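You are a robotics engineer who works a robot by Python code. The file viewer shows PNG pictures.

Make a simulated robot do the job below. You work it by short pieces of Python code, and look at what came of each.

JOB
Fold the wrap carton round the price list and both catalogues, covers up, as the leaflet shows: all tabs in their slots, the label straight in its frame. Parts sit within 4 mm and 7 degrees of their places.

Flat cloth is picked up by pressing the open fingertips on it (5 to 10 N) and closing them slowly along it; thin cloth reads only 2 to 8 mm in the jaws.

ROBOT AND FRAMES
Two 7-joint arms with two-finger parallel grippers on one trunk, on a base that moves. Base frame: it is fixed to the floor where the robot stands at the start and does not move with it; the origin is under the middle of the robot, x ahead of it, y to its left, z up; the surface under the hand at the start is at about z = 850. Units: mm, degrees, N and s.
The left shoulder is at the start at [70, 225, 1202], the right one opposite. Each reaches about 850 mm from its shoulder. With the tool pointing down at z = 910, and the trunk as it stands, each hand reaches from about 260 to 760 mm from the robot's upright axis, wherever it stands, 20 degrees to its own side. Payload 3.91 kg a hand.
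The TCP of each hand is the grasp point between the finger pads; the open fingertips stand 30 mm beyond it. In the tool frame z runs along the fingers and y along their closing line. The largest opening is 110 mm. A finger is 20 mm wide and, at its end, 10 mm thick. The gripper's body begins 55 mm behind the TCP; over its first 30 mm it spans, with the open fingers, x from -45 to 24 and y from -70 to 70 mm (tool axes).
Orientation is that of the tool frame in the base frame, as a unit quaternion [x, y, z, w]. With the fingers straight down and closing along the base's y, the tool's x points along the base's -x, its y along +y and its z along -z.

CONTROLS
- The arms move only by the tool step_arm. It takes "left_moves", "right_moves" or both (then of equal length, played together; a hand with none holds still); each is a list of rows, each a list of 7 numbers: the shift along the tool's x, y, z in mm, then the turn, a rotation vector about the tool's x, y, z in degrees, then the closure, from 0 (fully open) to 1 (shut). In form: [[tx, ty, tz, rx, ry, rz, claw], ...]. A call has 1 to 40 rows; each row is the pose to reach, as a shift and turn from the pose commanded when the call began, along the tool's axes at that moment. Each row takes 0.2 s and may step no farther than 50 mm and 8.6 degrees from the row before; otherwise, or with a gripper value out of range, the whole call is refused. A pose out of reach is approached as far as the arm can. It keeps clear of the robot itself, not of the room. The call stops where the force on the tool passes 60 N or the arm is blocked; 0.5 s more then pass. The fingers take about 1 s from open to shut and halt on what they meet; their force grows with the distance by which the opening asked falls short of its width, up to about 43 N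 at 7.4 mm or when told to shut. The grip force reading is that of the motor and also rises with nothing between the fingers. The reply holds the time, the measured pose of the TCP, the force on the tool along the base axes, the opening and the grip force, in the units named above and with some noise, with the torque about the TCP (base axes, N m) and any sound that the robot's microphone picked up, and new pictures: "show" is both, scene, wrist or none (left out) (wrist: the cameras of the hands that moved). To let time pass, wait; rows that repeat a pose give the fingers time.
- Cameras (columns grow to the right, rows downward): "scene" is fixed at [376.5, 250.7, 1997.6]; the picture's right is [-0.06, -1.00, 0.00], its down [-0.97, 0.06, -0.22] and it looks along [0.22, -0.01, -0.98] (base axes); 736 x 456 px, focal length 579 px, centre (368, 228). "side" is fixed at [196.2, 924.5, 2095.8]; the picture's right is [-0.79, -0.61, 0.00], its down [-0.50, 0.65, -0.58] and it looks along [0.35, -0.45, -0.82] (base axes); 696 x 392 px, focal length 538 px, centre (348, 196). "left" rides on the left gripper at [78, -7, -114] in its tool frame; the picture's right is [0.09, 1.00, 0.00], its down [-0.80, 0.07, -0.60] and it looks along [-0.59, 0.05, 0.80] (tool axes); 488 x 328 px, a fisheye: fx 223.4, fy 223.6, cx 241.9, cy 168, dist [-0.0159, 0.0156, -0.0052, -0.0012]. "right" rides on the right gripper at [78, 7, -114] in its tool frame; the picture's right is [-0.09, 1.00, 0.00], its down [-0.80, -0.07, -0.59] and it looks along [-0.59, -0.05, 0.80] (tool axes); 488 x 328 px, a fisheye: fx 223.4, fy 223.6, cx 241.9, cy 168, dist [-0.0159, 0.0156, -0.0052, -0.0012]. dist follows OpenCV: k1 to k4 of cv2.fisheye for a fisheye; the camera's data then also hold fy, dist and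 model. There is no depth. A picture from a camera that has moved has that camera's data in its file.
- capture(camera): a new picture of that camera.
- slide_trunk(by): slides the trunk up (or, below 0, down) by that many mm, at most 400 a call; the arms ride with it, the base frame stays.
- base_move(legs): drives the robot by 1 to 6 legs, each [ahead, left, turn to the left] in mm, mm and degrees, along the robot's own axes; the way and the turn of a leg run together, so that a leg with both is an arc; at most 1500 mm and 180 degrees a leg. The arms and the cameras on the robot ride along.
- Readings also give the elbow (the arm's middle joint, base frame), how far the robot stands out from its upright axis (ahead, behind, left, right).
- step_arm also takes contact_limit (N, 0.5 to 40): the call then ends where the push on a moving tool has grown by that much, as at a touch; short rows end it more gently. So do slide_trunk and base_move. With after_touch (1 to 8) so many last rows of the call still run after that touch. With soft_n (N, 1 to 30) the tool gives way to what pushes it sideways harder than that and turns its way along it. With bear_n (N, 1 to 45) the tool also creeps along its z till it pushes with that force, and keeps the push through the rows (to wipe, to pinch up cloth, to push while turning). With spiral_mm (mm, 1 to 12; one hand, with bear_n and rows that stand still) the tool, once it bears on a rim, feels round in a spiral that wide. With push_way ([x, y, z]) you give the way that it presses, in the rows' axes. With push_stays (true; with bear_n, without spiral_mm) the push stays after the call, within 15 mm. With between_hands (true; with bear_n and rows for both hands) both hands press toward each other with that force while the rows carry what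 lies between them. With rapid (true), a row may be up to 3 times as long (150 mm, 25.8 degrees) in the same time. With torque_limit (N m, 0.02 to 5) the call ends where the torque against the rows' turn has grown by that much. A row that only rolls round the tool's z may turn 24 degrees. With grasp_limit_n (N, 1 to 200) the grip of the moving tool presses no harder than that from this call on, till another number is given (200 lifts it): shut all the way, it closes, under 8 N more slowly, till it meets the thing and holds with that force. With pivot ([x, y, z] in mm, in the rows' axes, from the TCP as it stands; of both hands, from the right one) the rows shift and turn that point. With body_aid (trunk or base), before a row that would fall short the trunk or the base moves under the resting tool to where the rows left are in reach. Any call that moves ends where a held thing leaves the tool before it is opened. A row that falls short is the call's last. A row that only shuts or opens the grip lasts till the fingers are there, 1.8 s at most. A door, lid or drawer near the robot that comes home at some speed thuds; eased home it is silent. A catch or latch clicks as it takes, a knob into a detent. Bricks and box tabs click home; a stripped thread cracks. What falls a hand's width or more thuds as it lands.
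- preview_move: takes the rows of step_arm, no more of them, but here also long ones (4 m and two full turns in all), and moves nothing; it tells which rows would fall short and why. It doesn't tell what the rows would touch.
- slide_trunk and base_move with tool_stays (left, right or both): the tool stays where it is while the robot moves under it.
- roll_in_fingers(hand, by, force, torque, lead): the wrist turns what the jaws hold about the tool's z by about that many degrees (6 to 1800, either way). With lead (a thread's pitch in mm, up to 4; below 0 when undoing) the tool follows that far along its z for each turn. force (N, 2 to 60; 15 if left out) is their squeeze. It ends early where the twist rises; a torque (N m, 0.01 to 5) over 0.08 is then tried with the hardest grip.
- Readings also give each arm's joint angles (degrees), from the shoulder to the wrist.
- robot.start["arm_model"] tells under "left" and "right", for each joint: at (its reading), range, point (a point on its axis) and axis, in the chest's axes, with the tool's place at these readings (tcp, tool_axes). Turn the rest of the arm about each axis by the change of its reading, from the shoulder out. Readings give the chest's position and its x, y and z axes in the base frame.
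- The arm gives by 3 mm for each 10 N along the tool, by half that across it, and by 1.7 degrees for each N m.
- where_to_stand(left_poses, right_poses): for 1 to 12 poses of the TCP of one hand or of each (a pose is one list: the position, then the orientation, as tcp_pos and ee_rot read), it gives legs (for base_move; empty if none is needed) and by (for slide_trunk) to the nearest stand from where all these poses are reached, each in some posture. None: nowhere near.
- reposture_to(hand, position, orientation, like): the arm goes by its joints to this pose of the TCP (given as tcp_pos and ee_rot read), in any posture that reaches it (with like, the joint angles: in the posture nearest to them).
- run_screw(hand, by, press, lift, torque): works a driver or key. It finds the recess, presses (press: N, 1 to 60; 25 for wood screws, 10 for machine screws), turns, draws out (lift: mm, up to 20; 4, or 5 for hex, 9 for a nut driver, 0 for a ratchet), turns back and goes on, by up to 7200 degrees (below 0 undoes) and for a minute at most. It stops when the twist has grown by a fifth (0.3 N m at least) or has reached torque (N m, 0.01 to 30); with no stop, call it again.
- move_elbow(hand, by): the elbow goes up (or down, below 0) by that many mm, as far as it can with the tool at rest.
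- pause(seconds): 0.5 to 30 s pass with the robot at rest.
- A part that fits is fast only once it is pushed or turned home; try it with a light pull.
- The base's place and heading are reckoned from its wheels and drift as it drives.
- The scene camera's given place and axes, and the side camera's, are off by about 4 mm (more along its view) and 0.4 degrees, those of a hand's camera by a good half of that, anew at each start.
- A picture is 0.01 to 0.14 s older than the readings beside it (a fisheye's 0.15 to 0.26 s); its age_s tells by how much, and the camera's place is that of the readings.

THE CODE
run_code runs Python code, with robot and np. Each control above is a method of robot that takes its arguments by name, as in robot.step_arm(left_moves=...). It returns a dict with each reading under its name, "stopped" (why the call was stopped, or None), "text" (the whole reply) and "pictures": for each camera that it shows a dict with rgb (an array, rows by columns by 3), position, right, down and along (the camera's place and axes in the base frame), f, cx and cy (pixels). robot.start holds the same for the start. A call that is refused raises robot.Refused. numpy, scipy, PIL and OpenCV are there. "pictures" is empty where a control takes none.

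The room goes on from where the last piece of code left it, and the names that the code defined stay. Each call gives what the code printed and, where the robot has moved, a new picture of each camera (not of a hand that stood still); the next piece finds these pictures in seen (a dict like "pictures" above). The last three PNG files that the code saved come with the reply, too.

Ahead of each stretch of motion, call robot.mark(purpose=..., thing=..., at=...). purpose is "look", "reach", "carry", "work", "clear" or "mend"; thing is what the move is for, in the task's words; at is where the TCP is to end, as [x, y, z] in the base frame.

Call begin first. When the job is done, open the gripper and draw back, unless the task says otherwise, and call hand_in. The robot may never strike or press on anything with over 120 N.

Request:
begin()

```text
The code runs in /workdir/runs/start0.
time_s: 0.0
left_tcp_pos: [395.1, 421.1, 1101.7]
left_ee_rot: [0.0, 1.0, -0.001, 0.0]
left_force: [0.3, -1.5, -0.4]
left_wrist_torque: [0.0, 0.02, 0.03]
left_finger_gap: 110.1
left_grasp_force: 0.1
left_joint angles: [-4.4, 123.7, 11.9, 108.6, -84.0, 33.6, 115.4]
left_elbow: [105.2, 471.9, 1367.5]
right_tcp_pos: [443.9, -11.0, 1155.7]
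right_ee_rot: [0.001, 1.0, -0.001, 0.0]
right_force: [-0.2, -0.2, 0.3]
right_wrist_torque: [0.0, 0.01, 0.04]
right_finger_gap: 110.1
right_grasp_force: 0.0
right_joint angles: [157.9, 3.1, -134.5, 99.6, -38.6, 60.8, -172.2]
right_elbow: [193.5, -223.4, 1476.3]
trunk travel left (down, up): [-697.0, 243.0]
robot x, y, heading: [4.7, 2.0, -0.0]
stands out: [488.0, 265.0, 553.0, 293.0]
chest position: [3.0, 2.2, 1201.9]
chest axes: [[1.0, 0.0, -0.0032], [0.0, 1.0, -0.0018], [0.0032, 0.0018, 1.0]]
at 0 s; pictures: scene, right, left, side
```

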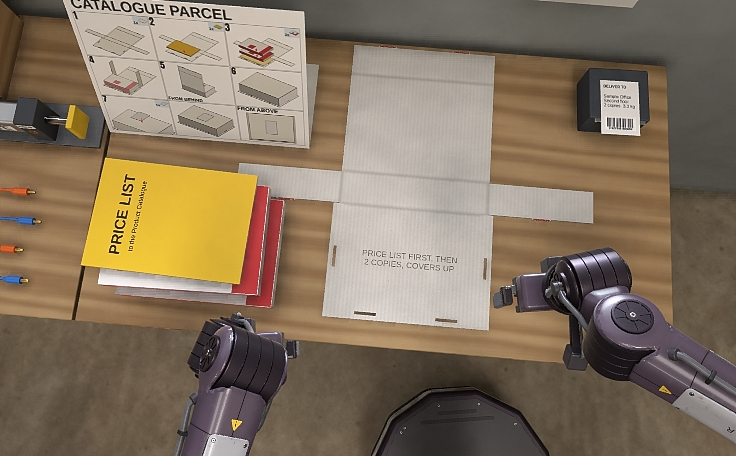

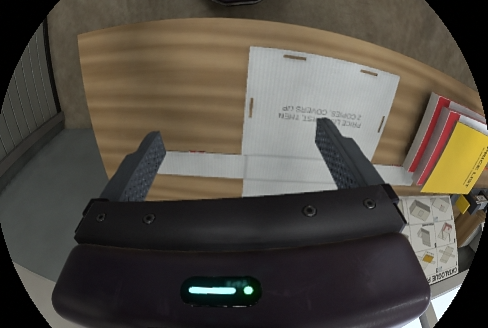

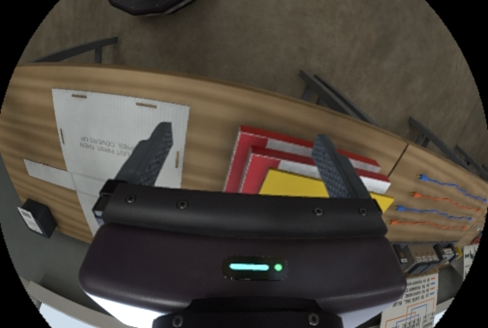

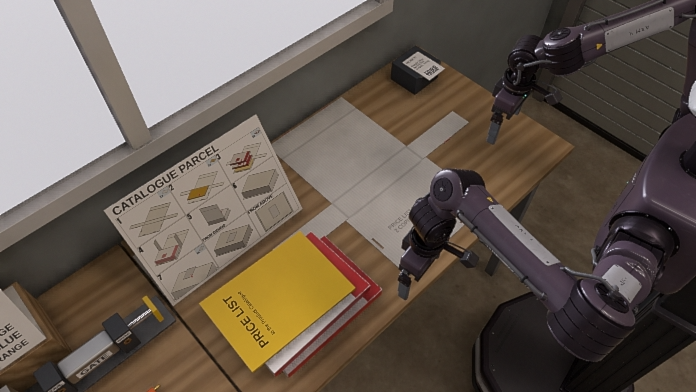

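```python
from PIL import Image
import cv2
print(robot.start.keys())
P=robot.start['pictures']
for k in P:
    print(k,{a:b for a,b in P[k].items() if a!='rgb'})
def crop(pic,box,s,name):
    im=Image.fromarray(pic['rgb'] if isinstance(pic,dict) else pic).crop(box)
    im=im.resize((int(im.width*s),int(im.height*s)),Image.BICUBIC); im.save(name)
crop(P['scene'],(60,0,330,160),5,'a.png')
crop(P['side'],(95,105,315,315),5,'b.png')
crop(P['scene'],(220,30,680,350),3,'c.png')
print(robot.start['arm_model'])
```

```text
dict_keys(['stopped', 'text', 'time_s', 'left_tcp_pos', 'left_ee_rot', 'left_force', 'left_wrist_torque', 'left_finger_gap', 'left_grasp_force', 'left_joint angles', 'left_elbow', 'right_tcp_pos', 'right_ee_rot', 'right_force', 'right_wrist_torque', 'right_finger_gap', 'right_grasp_force', 'right_joint angles', 'right_elbow', 'trunk travel left (down, up)', 'robot x, y, heading', 'stands out', 'chest position', 'chest axes', 'pictures', 'arm_model'])
scene {'position': array([ 376.5,  250.7, 1997.6]), 'right': array([-0.0631, -0.998 ,  0.    ]), 'down': array([-0.9737,  0.0616, -0.2192]), 'along': array([ 0.2188, -0.0138, -0.9757]), 'f': 579.3, 'cx': 368.0, 'cy': 228.0, 'age_s': 0.045}
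right {'position': array([ 366.4,   -4.7, 1270.4]), 'right': array([ 9.000e-02,  9.959e-01, -8.000e-04]), 'down': array([ 0.8005, -0.0718,  0.595 ]), 'along': array([ 0.5925, -0.0543, -0.8038]), 'f': 223.4, 'cx': 241.9, 'cy': 168.0, 'fy': 223.6, 'dist': array([-0.0159,  0.0156, -0.0052, -0.0012]), 'model': 'fisheye', 'age_s': 0.188}
left {'position': array([ 316.6,  413.9, 1216.3]), 'right': array([-0.0883,  0.9961, -0.0012]), 'down': array([0.8016, 0.0718, 0.5935]), 'along': array([ 0.5912,  0.0515, -0.8048]), 'f': 223.4, 'cx': 241.9, 'cy': 168.0, 'fy': 223.6, 'dist': array([-0.0159,  0.0156, -0.0052, -0.0012]), 'model': 'fisheye', 'age_s': 0.246}
side {'position': array([ 196.2,  924.5, 2095.8]), 'right': array([-0.7888, -0.6147,  0.    ]), 'down': array([-0.5029,  0.6453, -0.5751]), 'along': array([ 0.3535, -0.4536, -0.8181]), 'f': 538.5, 'cx': 348.0, 'cy': 196.0, 'age_s': 0.051}
{'left': {'at': [-4.39, 123.69, 11.91, 108.65, -83.98, 33.6, 115.43], 'range': [[-66.0, 170.0], [-23.0, 147.0], [-147.0, 147.0], [2.0, 144.0], [-84.0, 84.0], [-115.0, 115.0], [-172.0, 172.0]], 'point': [[66.2, 152.8, 0.7], [66.2, 222.8, 0.8], [69.8, 297.6, 50.7], [98.2, 469.8, 169.2], [368.5, 378.1, 156.6], [386.6, 415.8, 94.3], [386.9, 415.9, 39.3]], 'axis': [[0.0, -1.0, -0.0018], [0.9973, 0.0001, -0.0734], [-0.0407, -0.831, -0.5547], [0.1461, 0.5443, -0.8261], [-0.3547, -0.7507, -0.5574], [-0.9031, 0.4294, -0.0037], [-0.0054, -0.0027, 1.0]], 'slides': [False, False, False, False, False, False, False], 'tcp': [387.6, 416.3, -95.7], 'tool_axes': [[-1.0, -0.0001, -0.0054], [-0.0001, 1.0, 0.0027], [0.0054, 0.0027, -1.0]]}, 'right': {'at': [157.92, 3.1, -134.49, 99.62, -38.59, 60.81, -172.17], 'range': [[-66.0, 170.0], [-23.0, 147.0], [-147.0, 147.0], [2.0, 144.0], [-84.0, 84.0], [-115.0, 115.0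], [-172.0, 172.0]], 'point': [[66.2, -157.2, 0.1], [66.2, -227.2, 0.0], [99.7, -232.2, 83.4], [191.2, -229.7, 273.4], [369.8, -25.5, 183.8], [434.8, -16.4, 147.6], [435.1, -16.3, 92.6]], 'axis': [[0.0, -1.0, -0.0018], [0.9278, 0.0007, -0.373], [0.3724, -0.0557, 0.9264], [-0.6477, 0.6992, 0.3025], [0.4783, 0.0642, 0.8759], [-0.1364, 0.9907, 0.0018], [0.0055, 0.0026, -1.0]], 'slides': [False, False, False, False, False, False, False], 'tcp': [435.9, -15.9, -42.4], 'tool_axes': [[-1.0, -0.0002, -0.0055], [-0.0002, 1.0, 0.0026], [0.0055, 0.0026, -1.0]]}}
at 0 s; pictures: a.png, b.png, c.png
```

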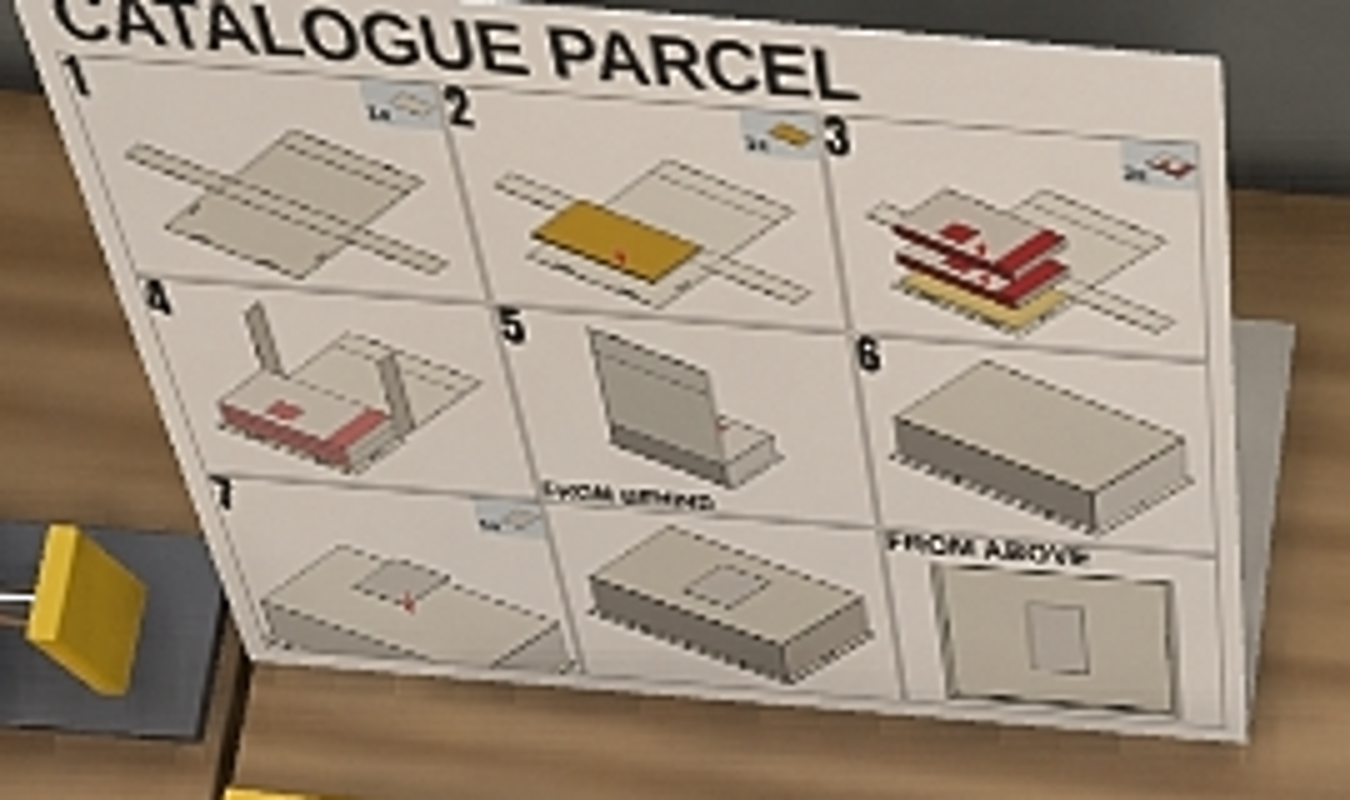

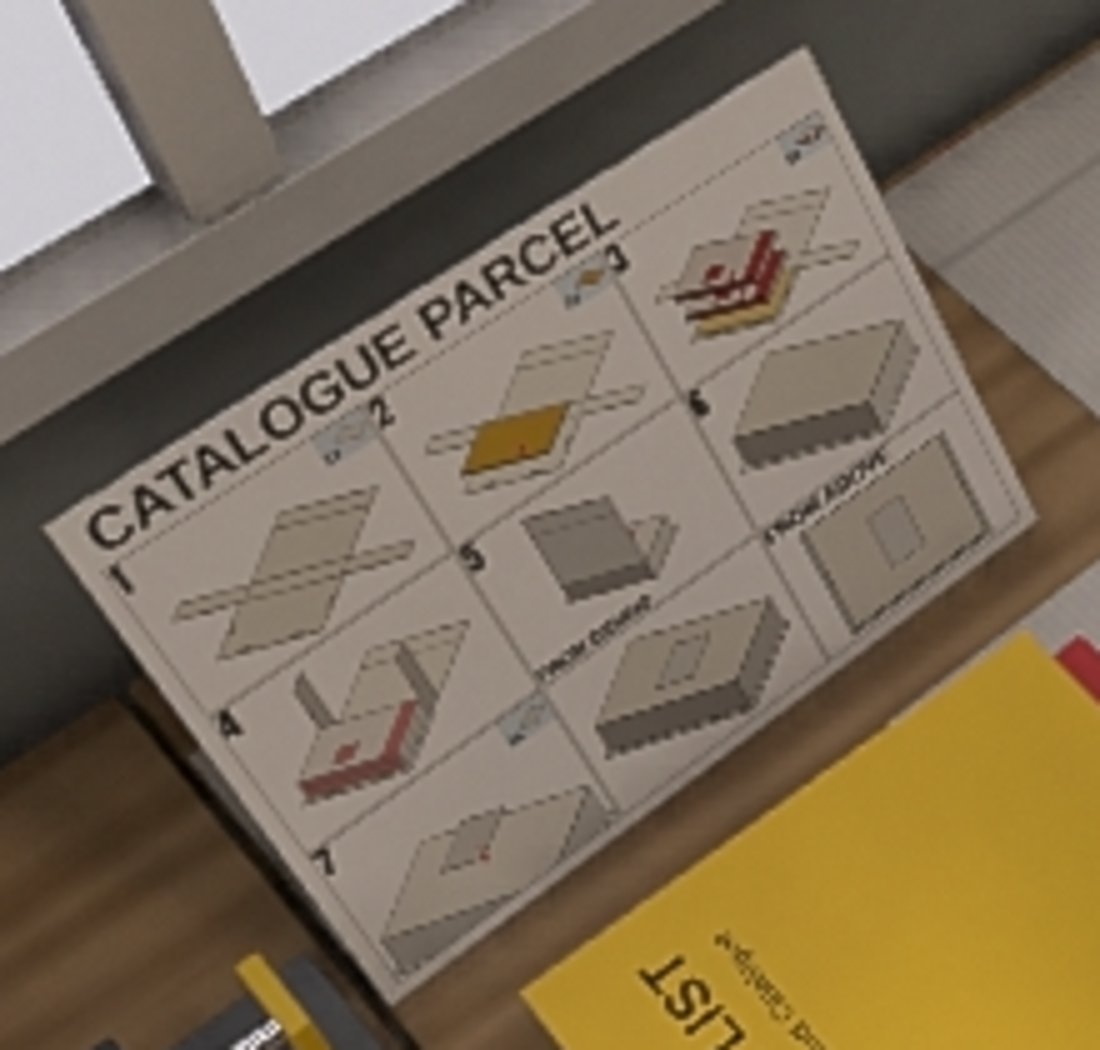

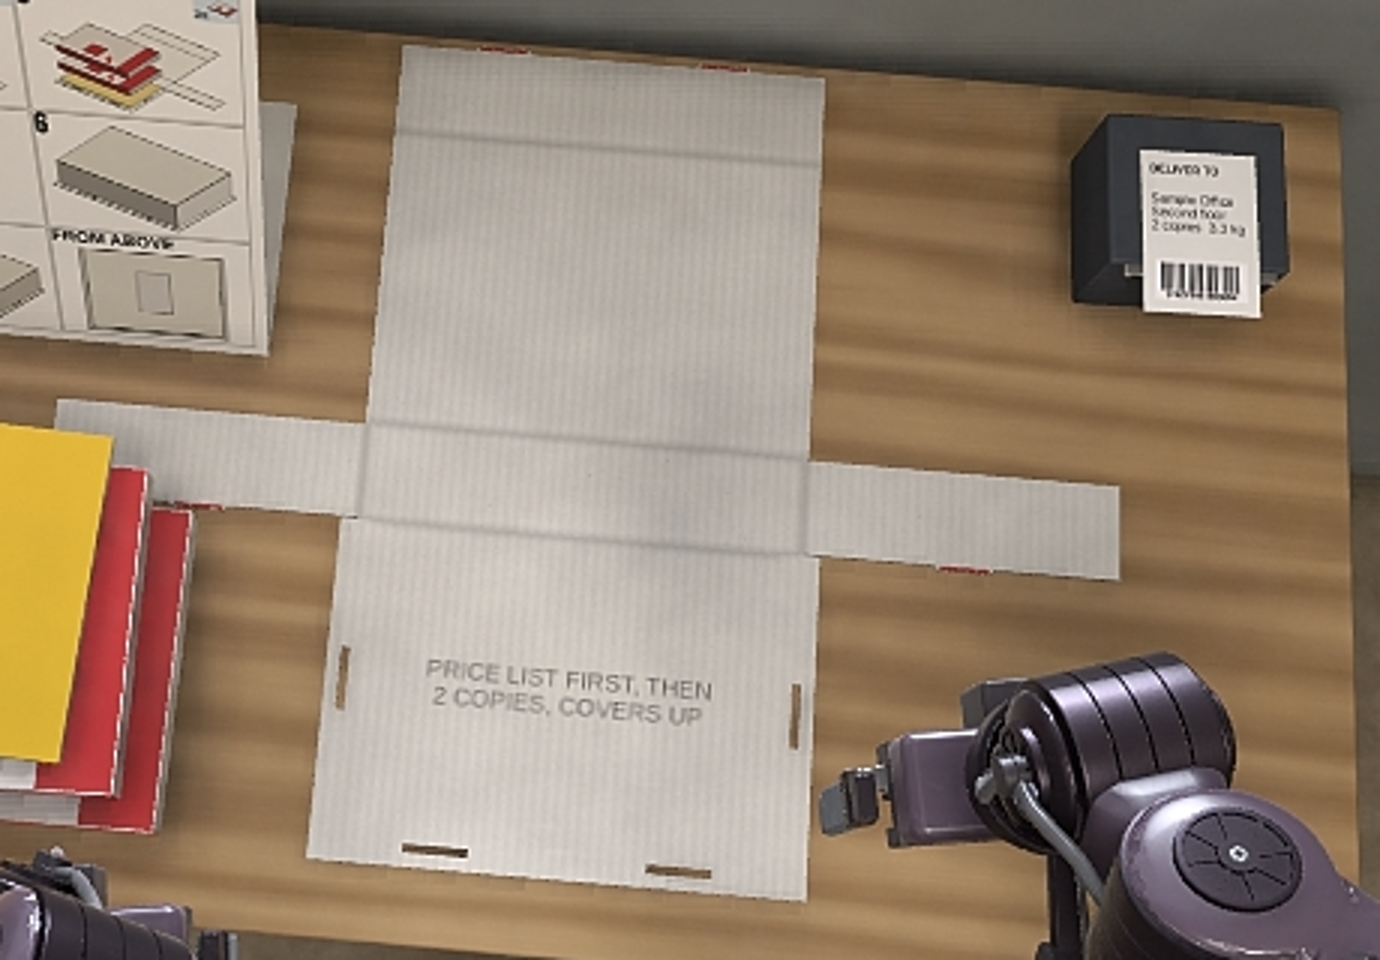

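```python
def avg(cam,n=8):
    L=[]
    for i in range(n):
        r=robot.capture(camera=cam); p=r['pictures'][cam]; L.append(p['rgb'].astype(float))
    p=dict(p); p['rgb']=np.clip(np.mean(L,0),0,255).astype(np.uint8); p['std']=np.std(L,0).mean()
    return p
S0=avg('scene');D0=avg('side');L0=avg('left',4);R0=avg('right',4)
print(S0['std'],D0['std'],robot.capture(camera='scene')['text'])
crop(S0,(70,140,310,325),6,'a.png')
crop(D0,(185,215,400,392),6,'b.png')
crop(L0,(200,100,420,240),6,'c.png')
```

```text
0.7111398289831227 0.6904456065569999 taken
at 0 s; pictures: a.png, b.png, c.png
```

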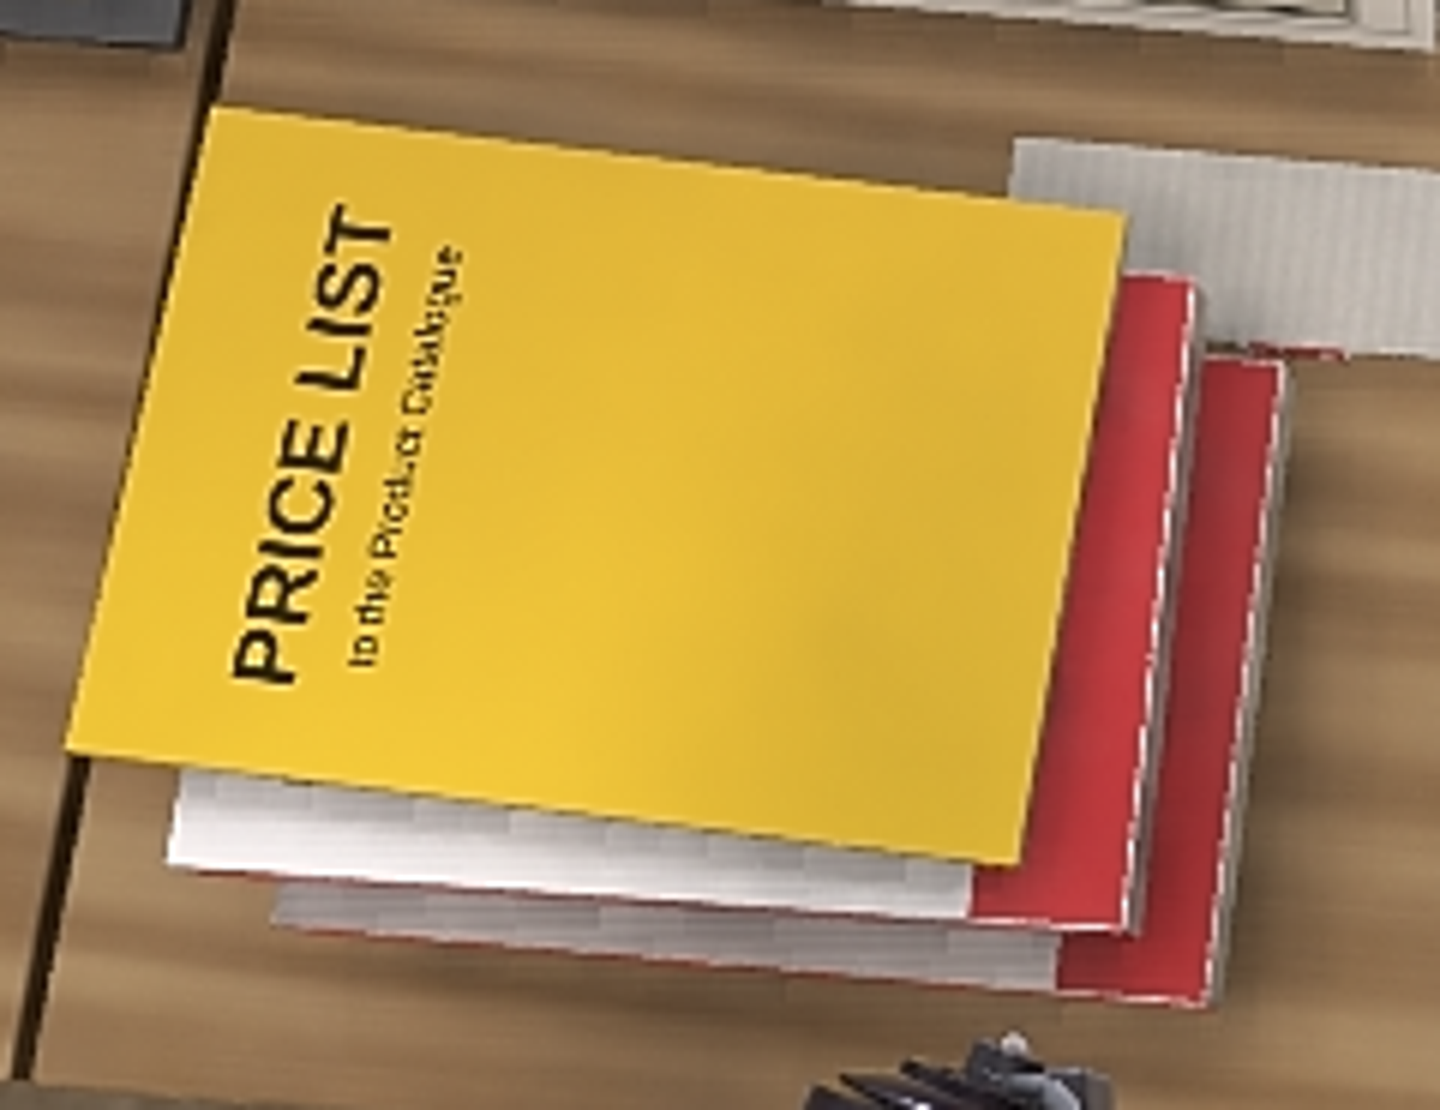

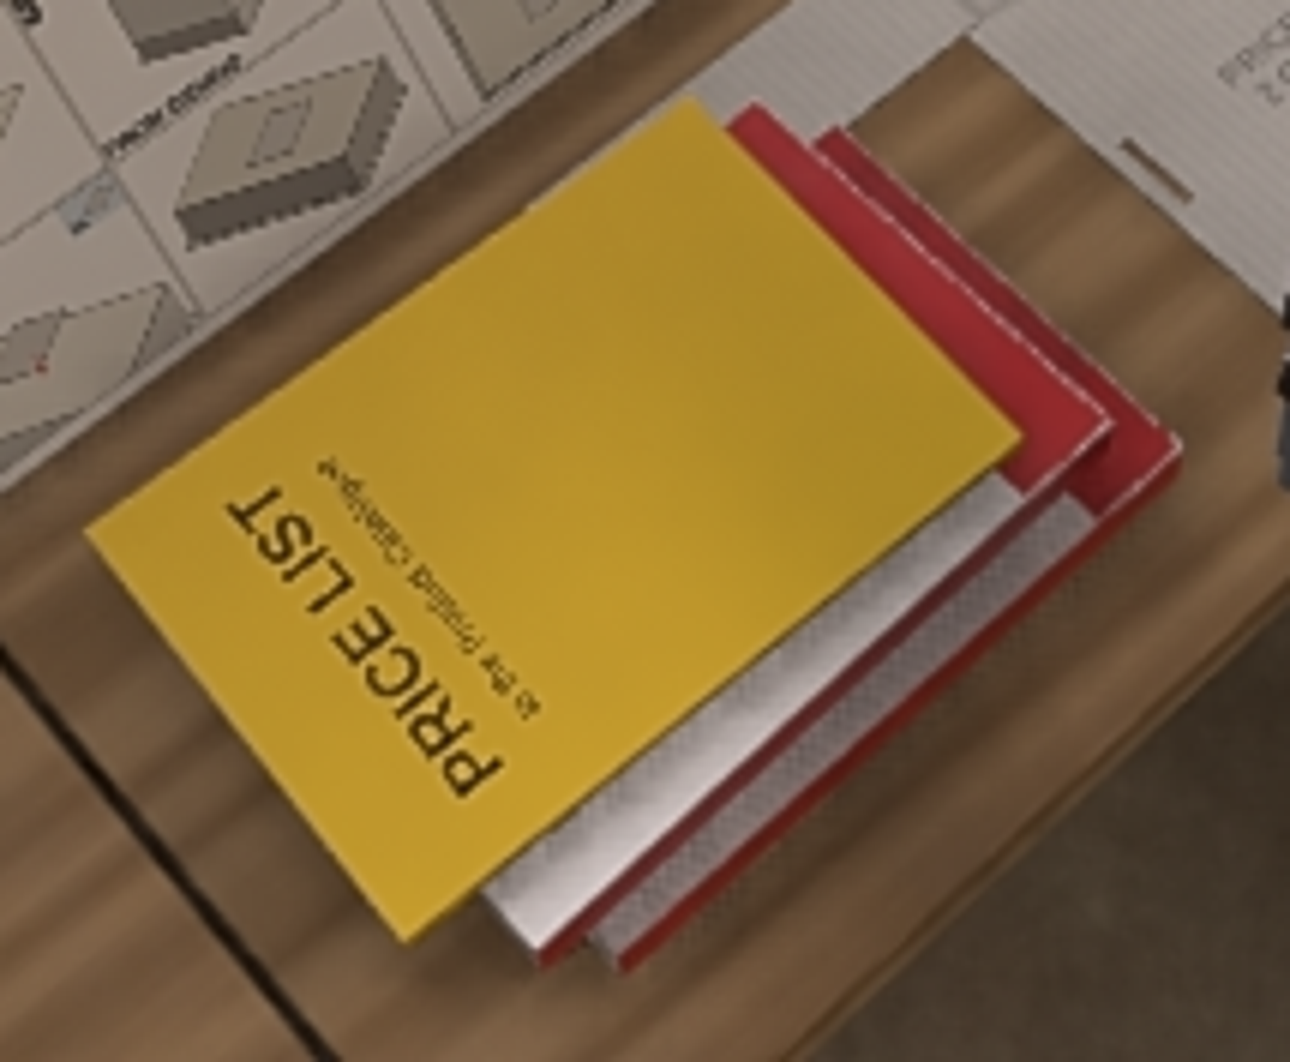

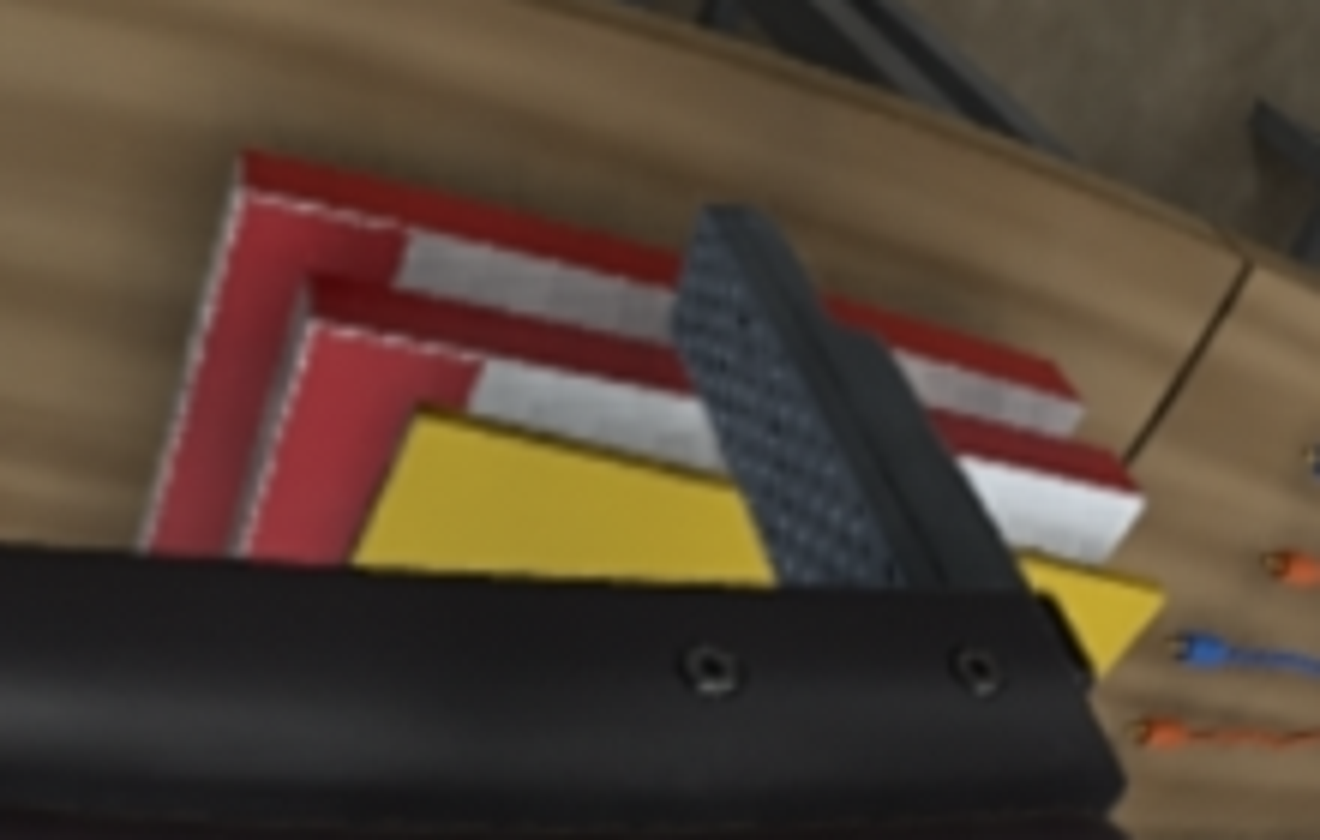

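```python
from scipy.spatial.transform import Rotation as Rot
from scipy.optimize import least_squares
np.set_printoptions(precision=1,suppress=True,linewidth=160)
def ray(p,uv):
    u,v=uv
    if p.get('model')=='fisheye':
        K=np.array([[p['f'],0,p['cx']],[0,p['fy'],p['cy']],[0,0,1.]])
        xd=(u-p['cx'])/p['f']; yd=(v-p['cy'])/p['fy']; rd=np.hypot(xd,yd); th=rd; k=p['dist']
        for i in range(20):
            f=th*(1+k[0]*th**2+k[1]*th**4+k[2]*th**6+k[3]*th**8)-rd
            df=1+3*k[0]*th**2+5*k[1]*th**4+7*k[2]*th**6+9*k[3]*th**8
            th-=f/df
        s=np.sin(th)/max(rd,1e-9)
        d=xd*s*p['right']+yd*s*p['down']+np.cos(th)*p['along']
    else:
        d=(u-p['cx'])/p['f']*p['right']+(v-p['cy'])/p['f']*p['down']+p['along']
    return np.array(p['position'],float),d/np.linalg.norm(d)
def proj(p,X):
    X=np.asarray(X,float); d=X-p['position']; x=d@p['right']; y=d@p['down']; z=d@p['along']
    if p.get('model')=='fisheye':
        r=np.hypot(x,y); th=np.arctan2(r,z); k=p['dist']
        rd=th*(1+k[0]*th**2+k[1]*th**4+k[2]*th**6+k[3]*th**8)
        return np.stack([p['cx']+p['f']*rd*x/np.maximum(r,1e-9),p['cy']+p['fy']*rd*y/np.maximum(r,1e-9)],-1)
    return np.stack([p['cx']+p['f']*x/z,p['cy']+p['f']*y/z],-1)
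def onz(p,uv,z):
    o,d=ray(p,uv); return o+d*(z-o[2])/d[2]
def tri(obs):
    A=np.zeros((3,3));b=np.zeros(3);R=[]
    for p,uv in obs:
        o,d=ray(p,uv);M=np.eye(3)-np.outer(d,d);A+=M;b+=M@o;R.append((o,M))
    X=np.linalg.solve(A,b)
    return X,[round(float(np.linalg.norm(M@(X-o))),1) for o,M in R]
# continuous coords (pixel edges), crop -> image
def c2i(box,s,xy,off=0.0): return (box[0]+xy[0]/s-off,box[1]+xy[1]/s-off)
s=lambda x,y:(S0,c2i((70,140),6,(x,y)))
d=lambda x,y:(D0,c2i((185,215),6,(x,y)))
l=lambda x,y:(L0,c2i((200,100),6,(x,y),0.5))
print('PL')
print(tri([s(213,105),d(83,530)]))
print(tri([s(1128,213),d(692,95)]))
print(tri([s(1019,865),d(1022,435)]),tri([s(1019,865),d(1022,435),l(417,412)]))
print(tri([s(65,749),d(405,942)]),tri([s(65,749),d(405,942),l(1167,595)]))
print('cat top')
print(tri([s(1195,277),d(757,102)]))
print(tri([s(1128,930),d(1112,420)]),tri([s(1128,930),d(1112,420),l(310,320)]))
print(tri([s(166,862),d(537,952)]),tri([s(166,862),d(537,952),l(1147,497)]))
print('cat low')
print(tri([s(1285,362),d(837,125)]))
print(tri([s(1207,1003),d(1182,442)]),tri([s(1207,1003),d(1182,442),l(240,190)]))
print(tri([s(270,922),d(617,958)]),tri([s(270,922),d(617,958),l(1087,405)]))
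crop(S0,(310,160,600,340),5,'a.png')
crop(D0,(265,85,485,275),6,'b.png')
crop(R0,(140,30,420,210),5,'c.png')
```

```text
PL
(array([784.4, 732.3, 936. ]), [1.4, 1.4])
(array([729. , 439.3, 934.7]), [2.2, 2.2])
(array([523.4, 477.7, 934.1]), [0.8, 0.8]) (array([523.8, 476.8, 930.6]), [2.0, 0.6, 1.5])
(array([577.1, 770.6, 935.5]), [1.4, 1.4]) (array([578.3, 770.5, 931.8]), [2.2, 1.6, 1.5])
cat top
(array([710. , 420.3, 923.4]), [2.0, 2.0])
(array([502.3, 446.6, 923.6]), [1.0, 1.0]) (array([502.5, 445.8, 921.9]), [1.6, 0.8, 1.2])
(array([541.1, 742.7, 925.1]), [1.9, 1.9]) (array([541.9, 742.7, 922. ]), [2.3, 2.0, 1.1])
cat low
(array([687.7, 396. , 895.4]), [2.2, 2.2])
(array([480.7, 426.8, 898.7]), [1.0, 1.0]) (array([480.8, 425.7, 895.3]), [2.3, 0.5, 1.9])
(array([524.3, 721.9, 897.4]), [1.7, 1.7]) (array([525.3, 721.8, 893.8]), [2.4, 1.8, 1.3])
at 0 s; pictures: a.png, b.png, c.png
```

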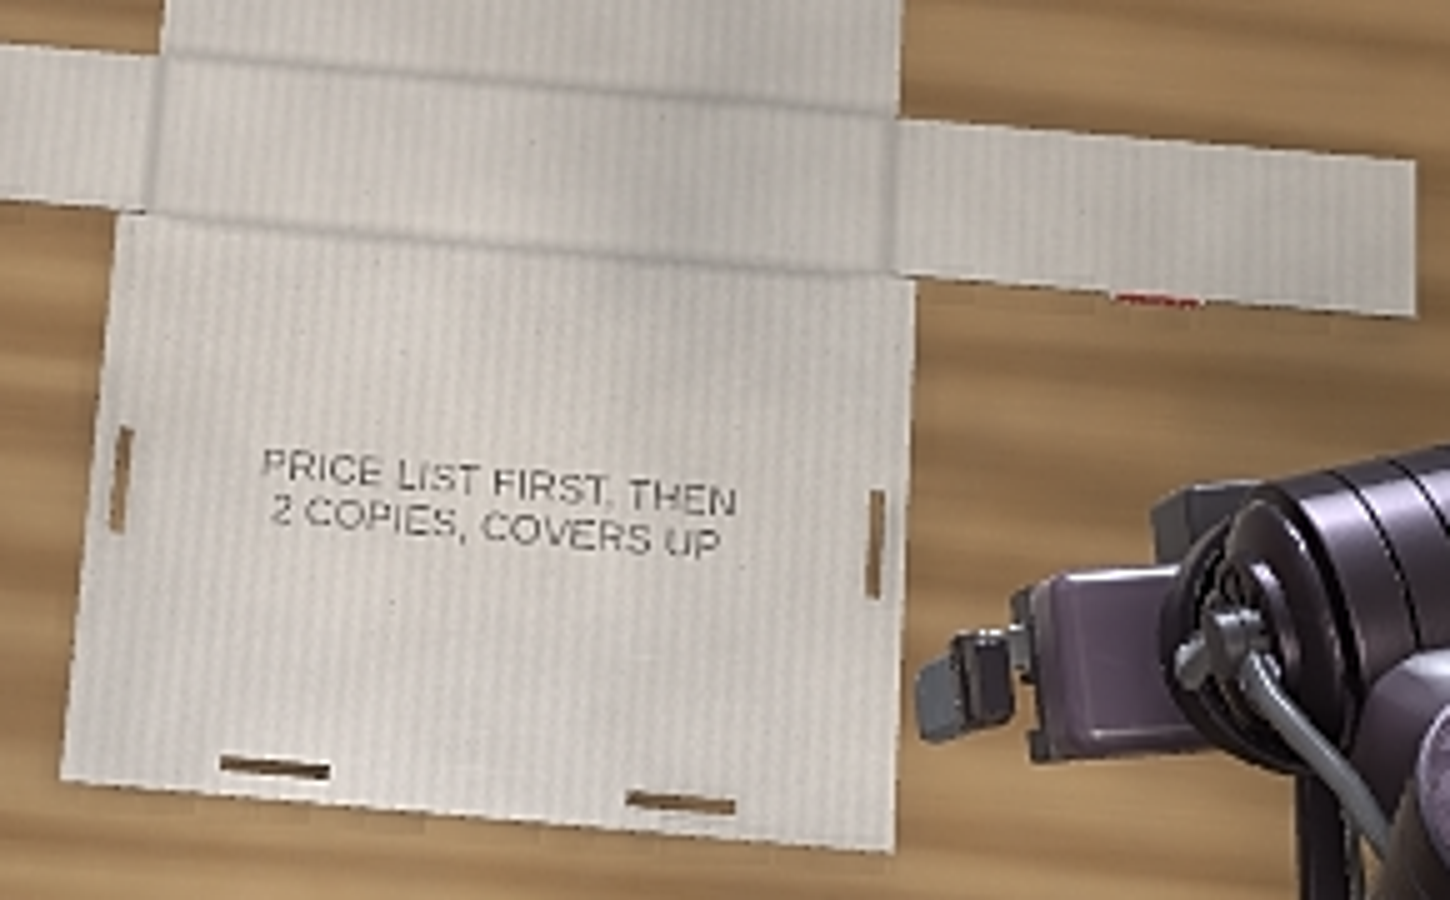

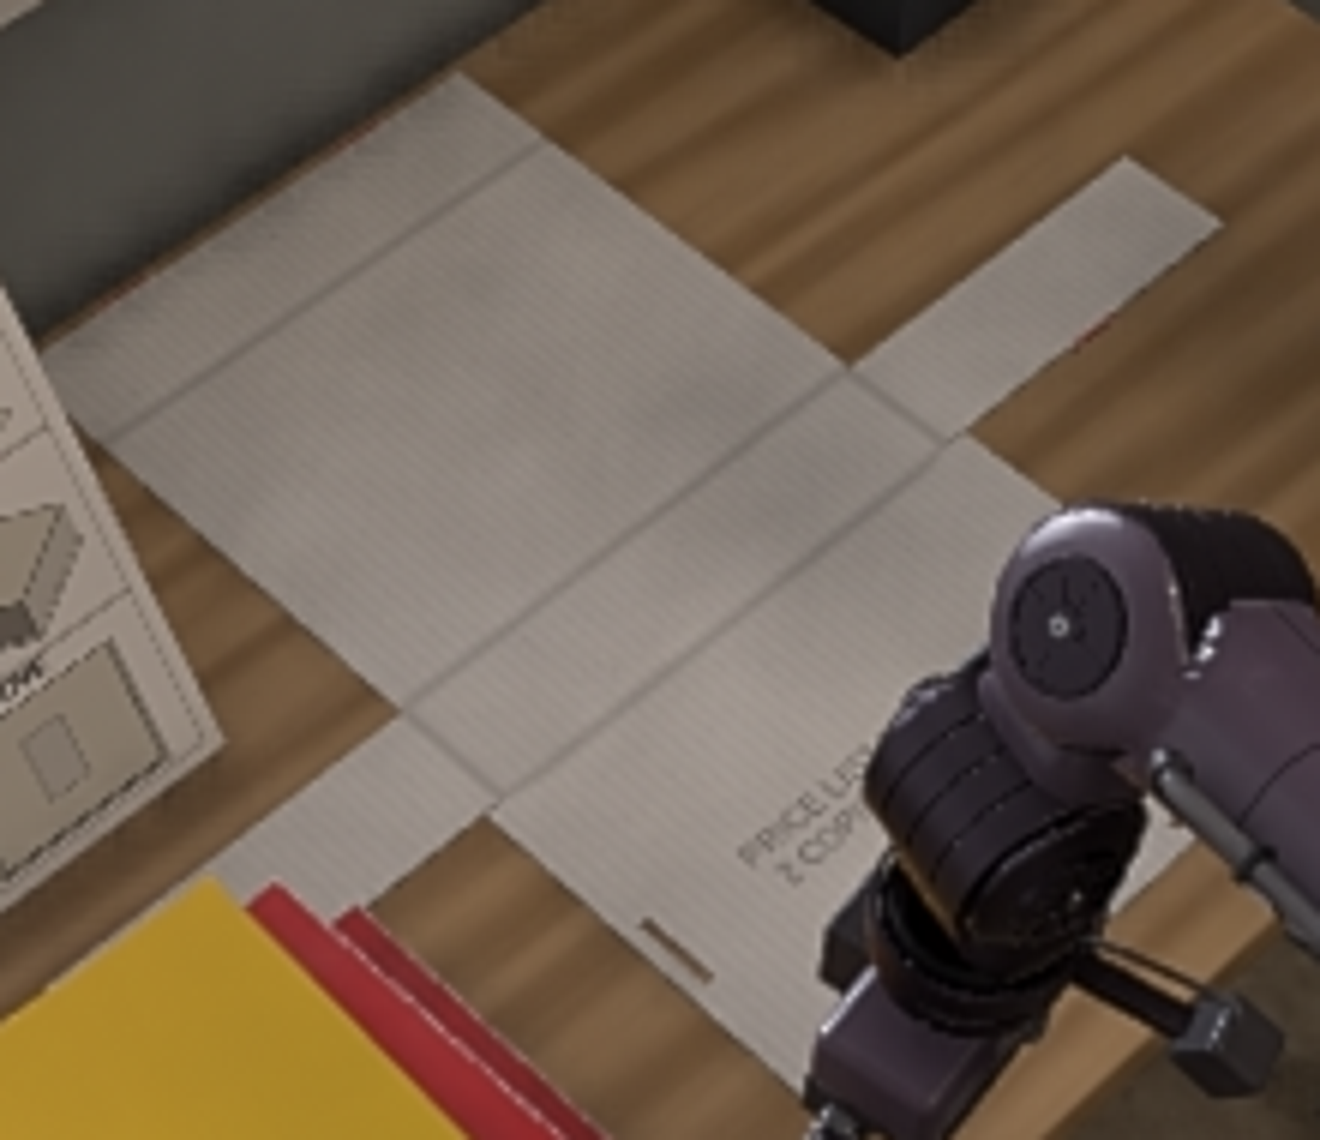

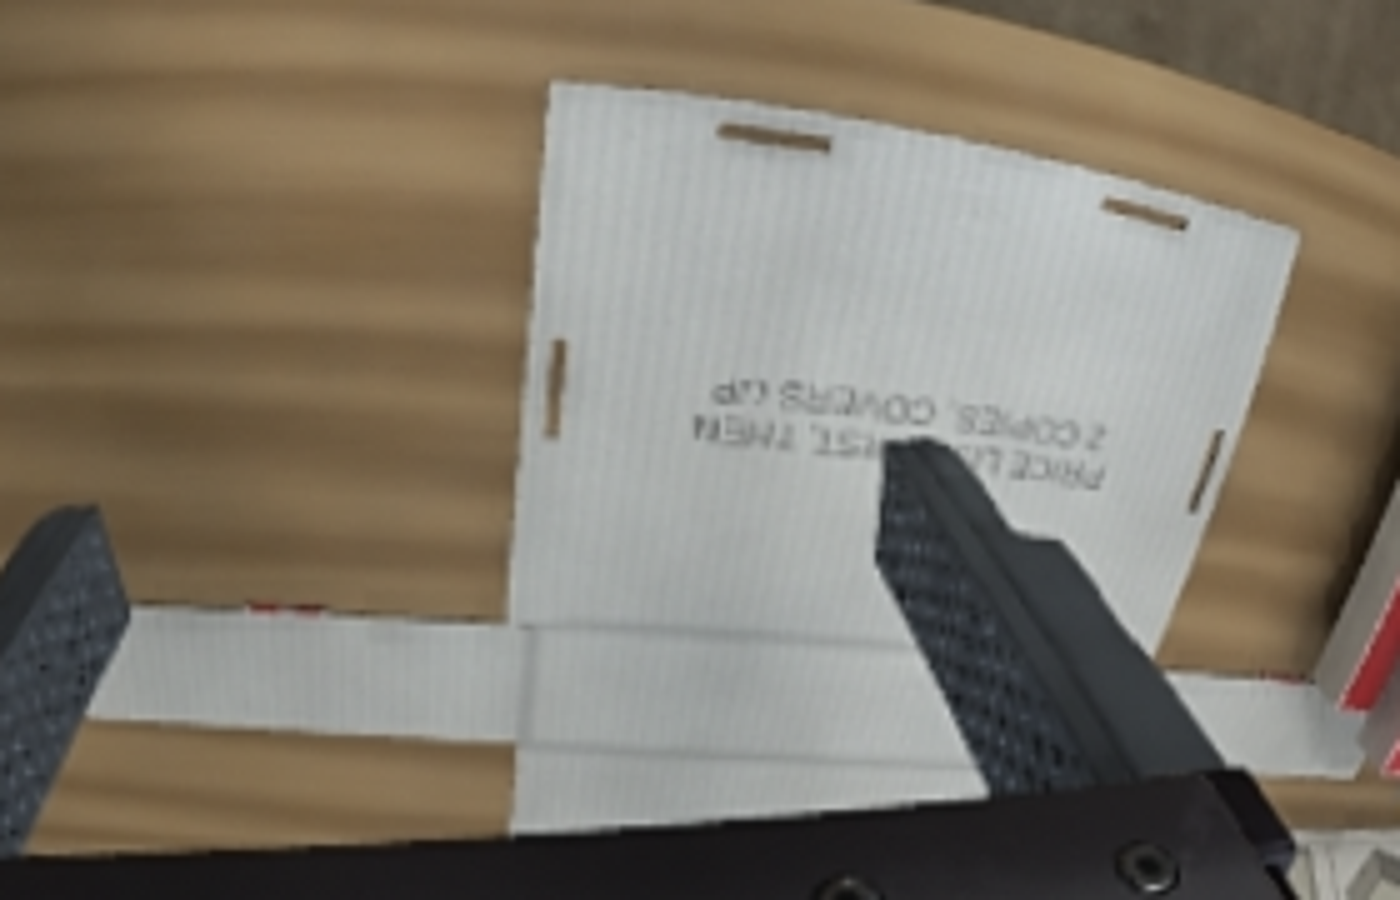

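```python
crop(L0,(10,75,210,245),6,'a.png')
crop(S0,(330,30,680,160),4,'b.png')
crop(D0,(375,35,465,105),12,'c.png')
```

```text
at 0 s; pictures: a.png, b.png, c.png
```

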